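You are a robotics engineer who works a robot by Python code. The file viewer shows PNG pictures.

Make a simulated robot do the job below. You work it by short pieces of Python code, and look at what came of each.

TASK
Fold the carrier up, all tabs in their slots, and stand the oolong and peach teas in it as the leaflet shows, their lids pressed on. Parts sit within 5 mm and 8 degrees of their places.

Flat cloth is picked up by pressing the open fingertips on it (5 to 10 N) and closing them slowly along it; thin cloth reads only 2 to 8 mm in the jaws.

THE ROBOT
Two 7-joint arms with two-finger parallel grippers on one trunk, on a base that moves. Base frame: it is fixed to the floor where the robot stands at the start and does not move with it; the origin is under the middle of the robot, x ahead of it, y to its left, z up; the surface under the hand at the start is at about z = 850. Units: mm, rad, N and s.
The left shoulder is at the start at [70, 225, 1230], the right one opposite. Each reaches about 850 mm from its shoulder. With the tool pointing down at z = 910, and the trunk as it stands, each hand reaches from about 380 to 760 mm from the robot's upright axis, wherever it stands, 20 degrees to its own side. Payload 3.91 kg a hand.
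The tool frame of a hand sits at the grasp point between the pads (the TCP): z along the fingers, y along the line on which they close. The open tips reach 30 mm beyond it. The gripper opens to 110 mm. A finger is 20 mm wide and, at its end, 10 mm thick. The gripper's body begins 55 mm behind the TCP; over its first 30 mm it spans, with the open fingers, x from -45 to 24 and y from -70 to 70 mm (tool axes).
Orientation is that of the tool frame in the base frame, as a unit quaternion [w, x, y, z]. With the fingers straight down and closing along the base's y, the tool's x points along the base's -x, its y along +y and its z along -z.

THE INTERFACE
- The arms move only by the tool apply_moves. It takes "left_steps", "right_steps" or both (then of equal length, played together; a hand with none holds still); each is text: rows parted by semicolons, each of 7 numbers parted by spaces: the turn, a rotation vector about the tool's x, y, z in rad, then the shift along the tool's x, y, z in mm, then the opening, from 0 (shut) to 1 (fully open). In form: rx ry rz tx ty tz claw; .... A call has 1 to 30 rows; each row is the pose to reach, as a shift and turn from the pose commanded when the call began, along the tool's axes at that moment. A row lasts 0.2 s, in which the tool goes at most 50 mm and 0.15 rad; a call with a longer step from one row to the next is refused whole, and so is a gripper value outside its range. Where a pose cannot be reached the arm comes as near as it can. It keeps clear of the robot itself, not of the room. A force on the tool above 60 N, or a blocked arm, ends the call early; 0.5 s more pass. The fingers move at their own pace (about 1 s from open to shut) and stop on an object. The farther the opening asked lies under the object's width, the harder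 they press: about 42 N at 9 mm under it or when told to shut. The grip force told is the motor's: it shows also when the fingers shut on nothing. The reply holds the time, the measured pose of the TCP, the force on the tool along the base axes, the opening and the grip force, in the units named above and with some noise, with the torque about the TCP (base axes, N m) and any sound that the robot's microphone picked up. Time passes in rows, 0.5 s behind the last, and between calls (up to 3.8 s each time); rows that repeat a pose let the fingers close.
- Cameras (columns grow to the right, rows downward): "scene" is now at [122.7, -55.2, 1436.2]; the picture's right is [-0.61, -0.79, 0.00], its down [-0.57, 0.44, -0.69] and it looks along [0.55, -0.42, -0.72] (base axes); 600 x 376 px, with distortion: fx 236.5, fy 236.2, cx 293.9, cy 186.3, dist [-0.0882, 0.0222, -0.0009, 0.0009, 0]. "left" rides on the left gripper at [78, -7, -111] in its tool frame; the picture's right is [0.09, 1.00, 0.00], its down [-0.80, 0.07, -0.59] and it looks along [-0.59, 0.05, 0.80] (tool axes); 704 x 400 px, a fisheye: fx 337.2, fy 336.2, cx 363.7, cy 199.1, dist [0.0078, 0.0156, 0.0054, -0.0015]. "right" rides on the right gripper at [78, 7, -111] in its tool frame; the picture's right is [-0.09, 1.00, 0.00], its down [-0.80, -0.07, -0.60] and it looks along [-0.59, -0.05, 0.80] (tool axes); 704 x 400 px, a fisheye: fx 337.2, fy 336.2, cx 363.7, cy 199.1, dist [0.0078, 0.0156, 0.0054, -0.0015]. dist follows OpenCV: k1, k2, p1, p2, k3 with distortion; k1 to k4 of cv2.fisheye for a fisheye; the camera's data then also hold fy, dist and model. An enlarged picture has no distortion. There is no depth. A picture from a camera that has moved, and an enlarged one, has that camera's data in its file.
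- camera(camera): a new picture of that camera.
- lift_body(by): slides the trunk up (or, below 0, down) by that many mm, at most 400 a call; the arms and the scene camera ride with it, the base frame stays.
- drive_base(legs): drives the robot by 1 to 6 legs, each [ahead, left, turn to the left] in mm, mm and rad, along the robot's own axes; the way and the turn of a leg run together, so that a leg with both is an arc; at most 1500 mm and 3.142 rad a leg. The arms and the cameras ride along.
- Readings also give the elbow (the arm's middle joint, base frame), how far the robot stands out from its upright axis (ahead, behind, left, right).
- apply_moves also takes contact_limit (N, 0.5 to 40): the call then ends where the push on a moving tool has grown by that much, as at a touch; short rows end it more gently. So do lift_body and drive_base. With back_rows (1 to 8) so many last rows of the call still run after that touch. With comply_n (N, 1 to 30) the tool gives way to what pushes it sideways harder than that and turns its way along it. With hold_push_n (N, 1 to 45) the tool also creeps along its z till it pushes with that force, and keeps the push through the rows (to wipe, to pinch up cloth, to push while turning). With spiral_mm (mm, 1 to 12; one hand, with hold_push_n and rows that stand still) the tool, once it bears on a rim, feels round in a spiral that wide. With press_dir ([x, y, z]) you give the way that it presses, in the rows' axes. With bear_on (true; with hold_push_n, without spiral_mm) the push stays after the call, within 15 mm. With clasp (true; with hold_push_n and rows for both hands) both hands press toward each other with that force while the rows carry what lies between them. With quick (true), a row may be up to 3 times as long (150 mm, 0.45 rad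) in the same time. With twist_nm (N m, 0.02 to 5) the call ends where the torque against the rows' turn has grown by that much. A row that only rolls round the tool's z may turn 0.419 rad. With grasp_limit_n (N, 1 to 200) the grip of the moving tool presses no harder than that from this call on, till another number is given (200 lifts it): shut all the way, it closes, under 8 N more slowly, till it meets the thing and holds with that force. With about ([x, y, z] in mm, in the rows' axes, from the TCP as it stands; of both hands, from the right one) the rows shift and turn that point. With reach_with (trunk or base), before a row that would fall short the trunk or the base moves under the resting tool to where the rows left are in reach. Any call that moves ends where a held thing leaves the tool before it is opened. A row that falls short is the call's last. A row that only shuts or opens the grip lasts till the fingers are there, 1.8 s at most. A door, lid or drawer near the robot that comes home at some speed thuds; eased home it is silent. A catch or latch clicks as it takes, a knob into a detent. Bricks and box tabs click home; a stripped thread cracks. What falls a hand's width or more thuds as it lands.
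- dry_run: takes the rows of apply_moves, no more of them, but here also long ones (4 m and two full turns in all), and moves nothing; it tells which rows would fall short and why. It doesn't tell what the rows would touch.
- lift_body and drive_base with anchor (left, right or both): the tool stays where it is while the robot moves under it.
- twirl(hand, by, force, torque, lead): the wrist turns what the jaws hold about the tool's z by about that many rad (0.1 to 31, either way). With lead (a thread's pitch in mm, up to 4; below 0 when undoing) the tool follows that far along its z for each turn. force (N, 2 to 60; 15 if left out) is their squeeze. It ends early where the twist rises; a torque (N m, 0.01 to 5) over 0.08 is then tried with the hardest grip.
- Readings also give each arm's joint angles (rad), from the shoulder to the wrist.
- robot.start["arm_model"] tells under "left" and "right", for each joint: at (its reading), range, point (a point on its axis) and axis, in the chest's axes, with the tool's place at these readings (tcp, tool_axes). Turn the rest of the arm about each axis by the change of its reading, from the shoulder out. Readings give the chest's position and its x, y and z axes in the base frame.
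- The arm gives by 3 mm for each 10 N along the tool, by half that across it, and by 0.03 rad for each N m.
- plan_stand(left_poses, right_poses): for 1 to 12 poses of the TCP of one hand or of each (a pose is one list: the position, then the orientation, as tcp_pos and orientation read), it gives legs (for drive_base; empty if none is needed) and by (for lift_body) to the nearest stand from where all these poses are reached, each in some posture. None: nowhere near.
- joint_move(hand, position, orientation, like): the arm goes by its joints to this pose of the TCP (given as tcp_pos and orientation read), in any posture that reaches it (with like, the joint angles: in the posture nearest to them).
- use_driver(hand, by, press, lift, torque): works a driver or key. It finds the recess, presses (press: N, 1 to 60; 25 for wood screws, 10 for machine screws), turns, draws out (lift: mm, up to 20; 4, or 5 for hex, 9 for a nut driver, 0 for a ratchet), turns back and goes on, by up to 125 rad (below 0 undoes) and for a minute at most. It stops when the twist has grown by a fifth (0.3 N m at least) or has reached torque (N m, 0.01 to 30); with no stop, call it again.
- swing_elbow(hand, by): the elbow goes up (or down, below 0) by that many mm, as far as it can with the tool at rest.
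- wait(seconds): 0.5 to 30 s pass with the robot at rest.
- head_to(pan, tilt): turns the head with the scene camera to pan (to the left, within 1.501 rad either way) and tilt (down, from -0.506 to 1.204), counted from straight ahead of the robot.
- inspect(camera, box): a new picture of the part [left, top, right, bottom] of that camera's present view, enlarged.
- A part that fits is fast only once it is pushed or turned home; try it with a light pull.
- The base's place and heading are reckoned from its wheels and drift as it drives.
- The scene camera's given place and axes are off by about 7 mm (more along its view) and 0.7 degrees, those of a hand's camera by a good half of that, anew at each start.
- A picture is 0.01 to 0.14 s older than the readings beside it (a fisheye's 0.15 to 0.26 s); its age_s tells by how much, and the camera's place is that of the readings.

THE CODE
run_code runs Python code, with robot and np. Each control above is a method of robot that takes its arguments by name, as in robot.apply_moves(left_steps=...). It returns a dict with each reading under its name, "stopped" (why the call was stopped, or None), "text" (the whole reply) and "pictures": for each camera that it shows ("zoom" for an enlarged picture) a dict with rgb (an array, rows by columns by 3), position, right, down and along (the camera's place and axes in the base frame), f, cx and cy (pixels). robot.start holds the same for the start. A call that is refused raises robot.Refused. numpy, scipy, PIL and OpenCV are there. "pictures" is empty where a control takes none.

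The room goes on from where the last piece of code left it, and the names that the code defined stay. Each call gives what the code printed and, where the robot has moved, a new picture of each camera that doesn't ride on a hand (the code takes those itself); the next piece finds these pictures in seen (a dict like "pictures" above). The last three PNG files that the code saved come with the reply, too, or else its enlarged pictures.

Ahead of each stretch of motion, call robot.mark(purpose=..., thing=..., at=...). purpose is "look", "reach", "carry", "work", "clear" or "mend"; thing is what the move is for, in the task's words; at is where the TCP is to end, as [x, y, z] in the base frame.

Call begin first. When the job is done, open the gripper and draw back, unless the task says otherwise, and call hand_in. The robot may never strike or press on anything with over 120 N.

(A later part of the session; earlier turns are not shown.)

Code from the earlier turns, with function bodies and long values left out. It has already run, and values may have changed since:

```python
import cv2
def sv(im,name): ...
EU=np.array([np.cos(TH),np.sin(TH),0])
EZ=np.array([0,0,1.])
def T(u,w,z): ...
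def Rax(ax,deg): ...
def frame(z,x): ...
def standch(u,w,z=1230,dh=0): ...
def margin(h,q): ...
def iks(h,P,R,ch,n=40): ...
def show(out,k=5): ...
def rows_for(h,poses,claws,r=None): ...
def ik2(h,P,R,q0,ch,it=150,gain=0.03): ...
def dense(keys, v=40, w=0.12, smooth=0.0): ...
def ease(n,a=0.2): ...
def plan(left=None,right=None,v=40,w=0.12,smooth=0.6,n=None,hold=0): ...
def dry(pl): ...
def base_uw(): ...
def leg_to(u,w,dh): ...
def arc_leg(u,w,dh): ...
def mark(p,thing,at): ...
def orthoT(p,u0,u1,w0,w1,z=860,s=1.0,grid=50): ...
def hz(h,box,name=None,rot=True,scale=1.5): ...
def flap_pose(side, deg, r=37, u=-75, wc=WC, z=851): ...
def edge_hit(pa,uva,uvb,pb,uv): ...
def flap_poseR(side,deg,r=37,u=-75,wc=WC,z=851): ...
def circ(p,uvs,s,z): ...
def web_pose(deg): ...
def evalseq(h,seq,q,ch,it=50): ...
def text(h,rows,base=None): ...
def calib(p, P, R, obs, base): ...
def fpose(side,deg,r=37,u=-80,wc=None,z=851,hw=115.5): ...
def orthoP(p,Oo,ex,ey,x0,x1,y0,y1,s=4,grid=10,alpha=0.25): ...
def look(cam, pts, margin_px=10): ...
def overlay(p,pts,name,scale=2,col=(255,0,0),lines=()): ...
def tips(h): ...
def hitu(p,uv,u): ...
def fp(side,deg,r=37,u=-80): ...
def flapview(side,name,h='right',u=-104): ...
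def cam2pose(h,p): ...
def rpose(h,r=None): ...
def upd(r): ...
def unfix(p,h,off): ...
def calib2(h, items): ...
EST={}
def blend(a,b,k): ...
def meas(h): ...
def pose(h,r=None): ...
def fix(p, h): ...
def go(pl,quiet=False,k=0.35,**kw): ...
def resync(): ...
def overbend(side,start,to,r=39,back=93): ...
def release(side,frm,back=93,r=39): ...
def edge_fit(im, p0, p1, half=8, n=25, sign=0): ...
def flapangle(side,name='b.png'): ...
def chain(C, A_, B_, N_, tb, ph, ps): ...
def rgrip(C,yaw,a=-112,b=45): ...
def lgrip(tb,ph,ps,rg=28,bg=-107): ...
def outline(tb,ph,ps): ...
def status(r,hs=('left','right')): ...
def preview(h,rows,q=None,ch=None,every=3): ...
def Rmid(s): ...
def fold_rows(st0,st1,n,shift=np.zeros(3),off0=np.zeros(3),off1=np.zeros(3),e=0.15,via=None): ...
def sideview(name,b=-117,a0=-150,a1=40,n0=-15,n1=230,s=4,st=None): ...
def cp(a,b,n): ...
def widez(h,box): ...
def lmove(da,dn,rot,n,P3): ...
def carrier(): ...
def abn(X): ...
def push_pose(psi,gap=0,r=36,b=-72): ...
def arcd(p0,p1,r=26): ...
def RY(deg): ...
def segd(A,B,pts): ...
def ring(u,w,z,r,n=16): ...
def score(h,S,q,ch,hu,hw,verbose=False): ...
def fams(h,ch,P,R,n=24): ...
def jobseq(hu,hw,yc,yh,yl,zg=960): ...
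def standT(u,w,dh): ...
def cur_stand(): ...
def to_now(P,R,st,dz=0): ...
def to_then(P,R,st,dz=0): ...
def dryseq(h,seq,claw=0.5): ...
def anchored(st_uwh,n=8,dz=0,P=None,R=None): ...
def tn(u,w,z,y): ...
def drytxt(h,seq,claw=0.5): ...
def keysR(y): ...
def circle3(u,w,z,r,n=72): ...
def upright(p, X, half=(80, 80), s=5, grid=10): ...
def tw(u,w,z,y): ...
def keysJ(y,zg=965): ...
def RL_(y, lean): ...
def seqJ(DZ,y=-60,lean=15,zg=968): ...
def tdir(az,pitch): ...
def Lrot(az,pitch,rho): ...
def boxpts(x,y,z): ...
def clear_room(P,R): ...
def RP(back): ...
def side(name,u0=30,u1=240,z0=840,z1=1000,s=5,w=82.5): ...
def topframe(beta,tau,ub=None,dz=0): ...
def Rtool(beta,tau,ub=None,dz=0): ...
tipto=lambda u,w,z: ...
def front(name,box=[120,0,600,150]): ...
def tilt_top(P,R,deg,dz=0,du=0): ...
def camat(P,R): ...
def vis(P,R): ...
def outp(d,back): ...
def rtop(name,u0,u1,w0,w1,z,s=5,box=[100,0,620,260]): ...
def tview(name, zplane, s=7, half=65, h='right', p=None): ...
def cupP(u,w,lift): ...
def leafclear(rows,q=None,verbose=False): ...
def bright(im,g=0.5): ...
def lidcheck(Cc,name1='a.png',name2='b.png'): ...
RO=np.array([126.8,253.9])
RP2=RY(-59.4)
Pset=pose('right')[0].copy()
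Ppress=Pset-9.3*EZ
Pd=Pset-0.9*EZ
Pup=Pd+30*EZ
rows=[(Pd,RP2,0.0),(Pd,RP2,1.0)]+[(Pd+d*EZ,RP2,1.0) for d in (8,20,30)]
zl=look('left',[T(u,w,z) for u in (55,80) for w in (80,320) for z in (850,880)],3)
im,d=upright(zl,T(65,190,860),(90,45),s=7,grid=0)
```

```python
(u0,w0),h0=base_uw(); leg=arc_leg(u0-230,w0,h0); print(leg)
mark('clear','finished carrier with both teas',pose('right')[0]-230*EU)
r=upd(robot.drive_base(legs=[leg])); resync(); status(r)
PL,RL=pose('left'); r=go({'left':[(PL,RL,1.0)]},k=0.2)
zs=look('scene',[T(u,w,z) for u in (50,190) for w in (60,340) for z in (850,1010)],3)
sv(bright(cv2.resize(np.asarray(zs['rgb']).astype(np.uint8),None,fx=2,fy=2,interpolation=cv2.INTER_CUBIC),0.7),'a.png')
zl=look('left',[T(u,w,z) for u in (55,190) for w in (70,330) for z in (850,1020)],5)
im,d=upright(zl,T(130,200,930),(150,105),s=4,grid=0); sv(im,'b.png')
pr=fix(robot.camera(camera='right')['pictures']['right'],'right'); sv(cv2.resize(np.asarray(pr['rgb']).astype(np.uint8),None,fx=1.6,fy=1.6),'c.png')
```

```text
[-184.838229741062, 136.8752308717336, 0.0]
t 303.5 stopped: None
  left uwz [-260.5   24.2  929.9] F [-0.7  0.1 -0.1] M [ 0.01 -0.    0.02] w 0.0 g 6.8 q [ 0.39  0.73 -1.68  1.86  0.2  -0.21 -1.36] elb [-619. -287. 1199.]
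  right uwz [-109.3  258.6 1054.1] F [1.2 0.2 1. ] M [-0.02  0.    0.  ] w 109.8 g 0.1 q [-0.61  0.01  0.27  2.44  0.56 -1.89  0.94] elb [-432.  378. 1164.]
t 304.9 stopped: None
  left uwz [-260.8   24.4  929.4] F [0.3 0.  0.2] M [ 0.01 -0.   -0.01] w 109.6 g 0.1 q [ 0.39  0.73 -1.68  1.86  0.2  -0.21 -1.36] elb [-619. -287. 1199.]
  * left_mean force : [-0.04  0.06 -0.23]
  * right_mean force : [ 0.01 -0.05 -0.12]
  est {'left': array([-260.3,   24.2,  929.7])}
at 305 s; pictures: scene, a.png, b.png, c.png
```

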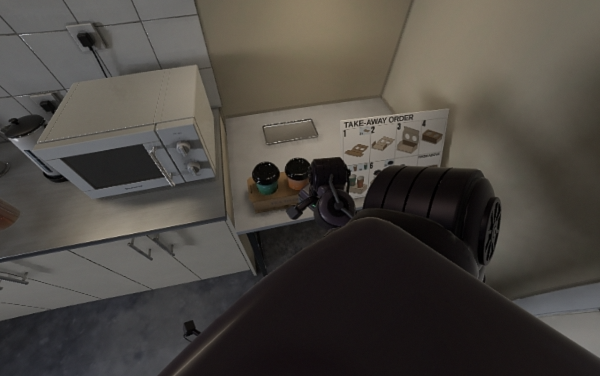

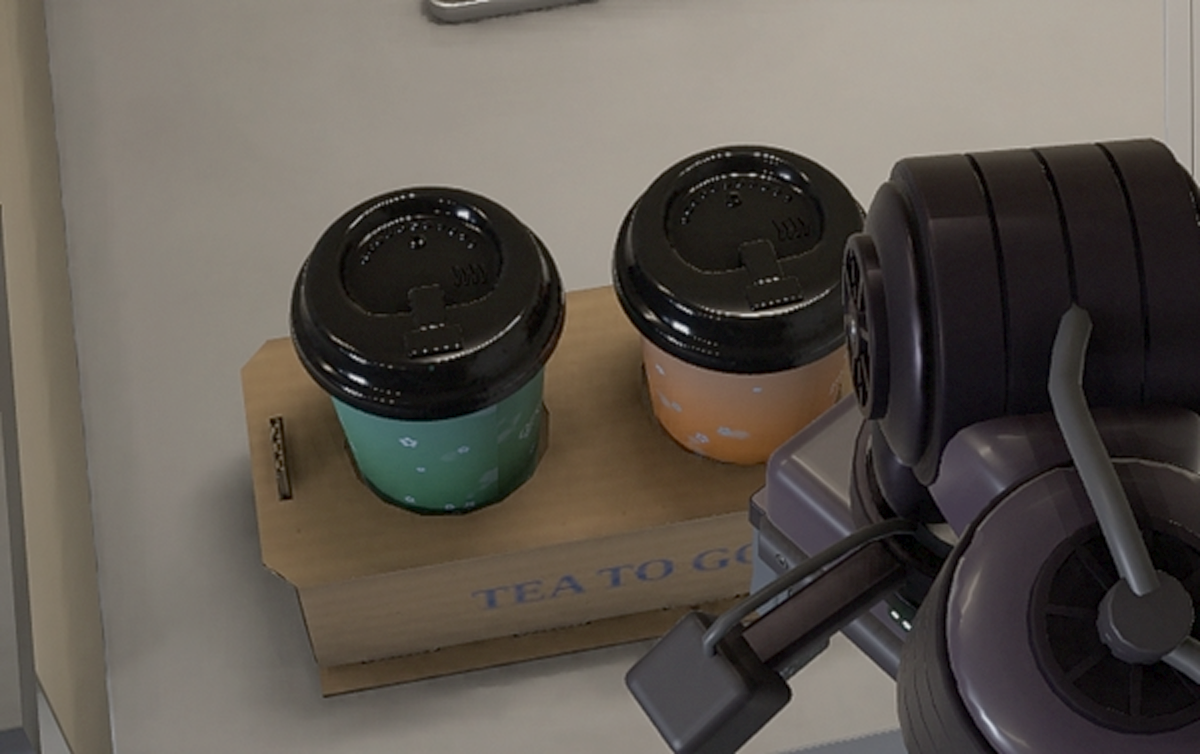

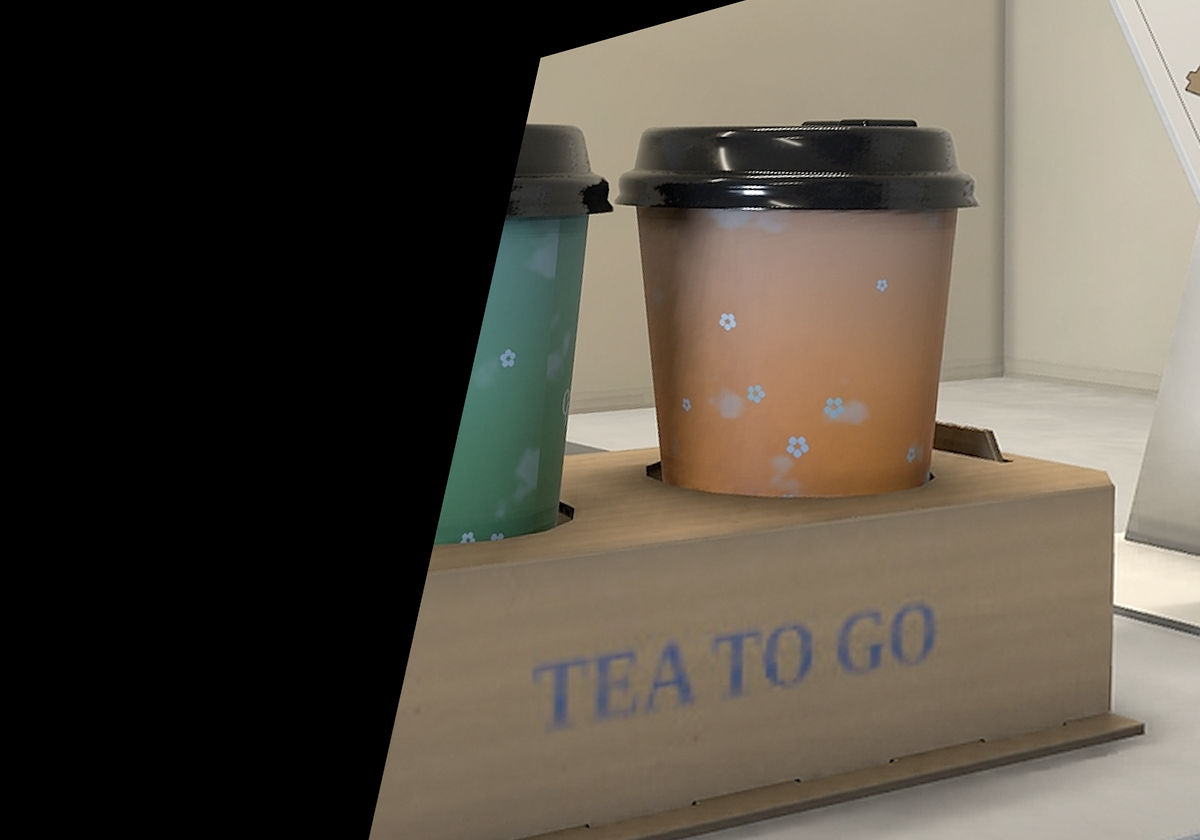

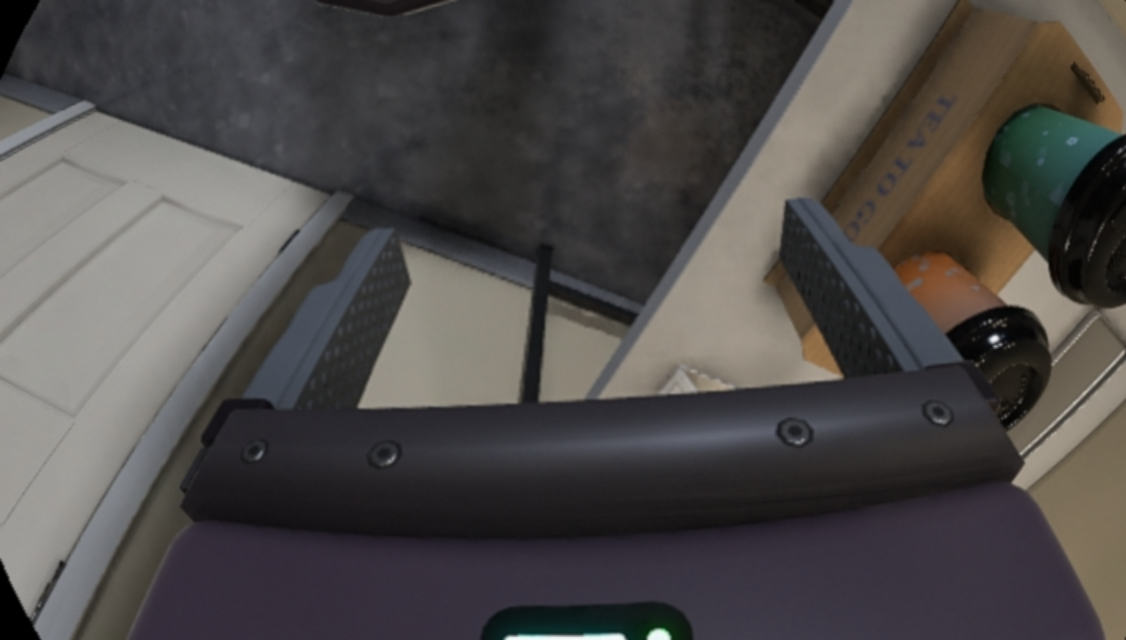

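```python
sv(np.vstack([bright(orthoT(zs,65,195,70,320,z=1003,s=4.5,grid=10),0.45),bright(orthoT(zs,50,150,70,320,z=911.5,s=4.5,grid=10),0.7)]),'a.png')
```

```text
at 305 s; pictures: a.png
```

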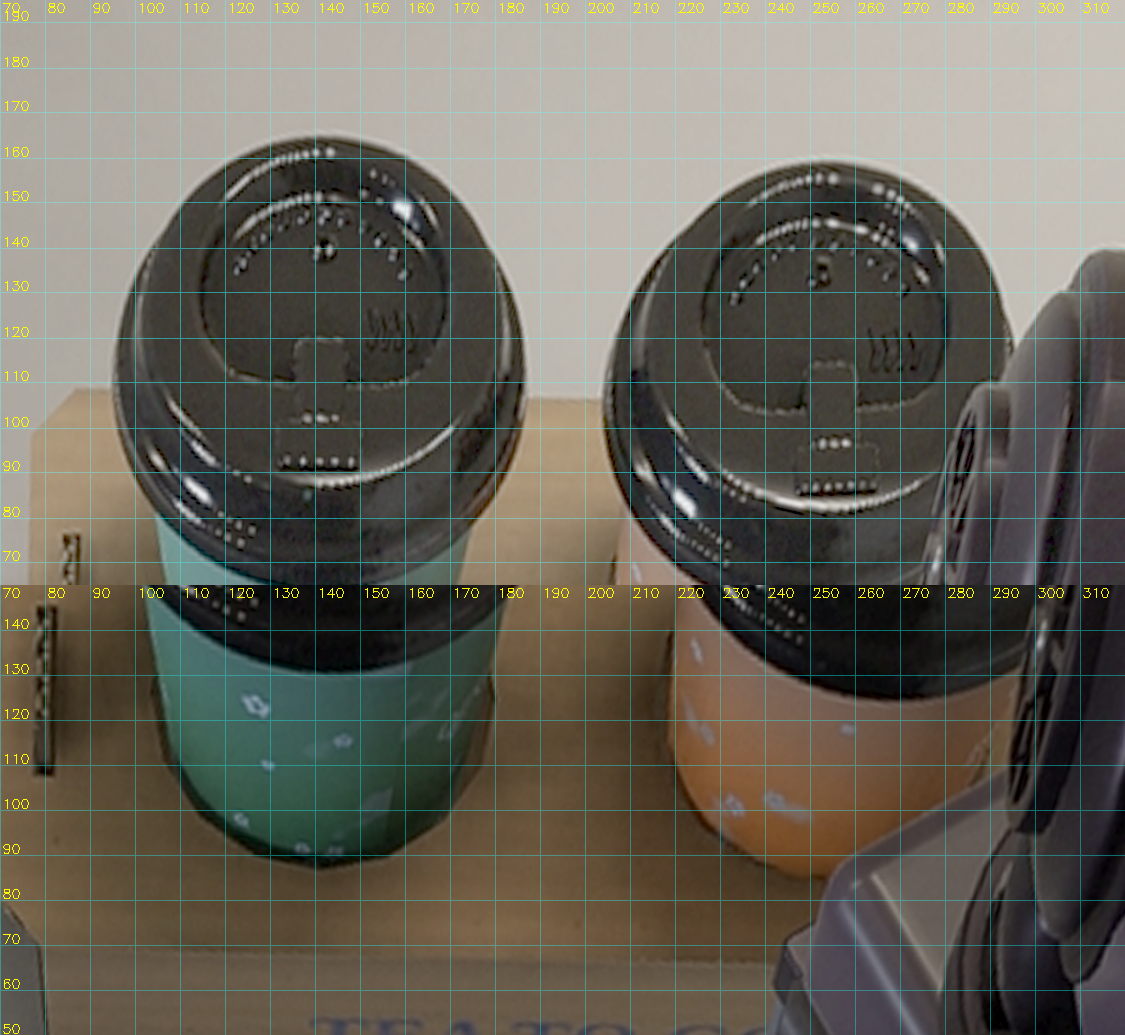

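Request:
hand_in()

```text
Handed in.
```

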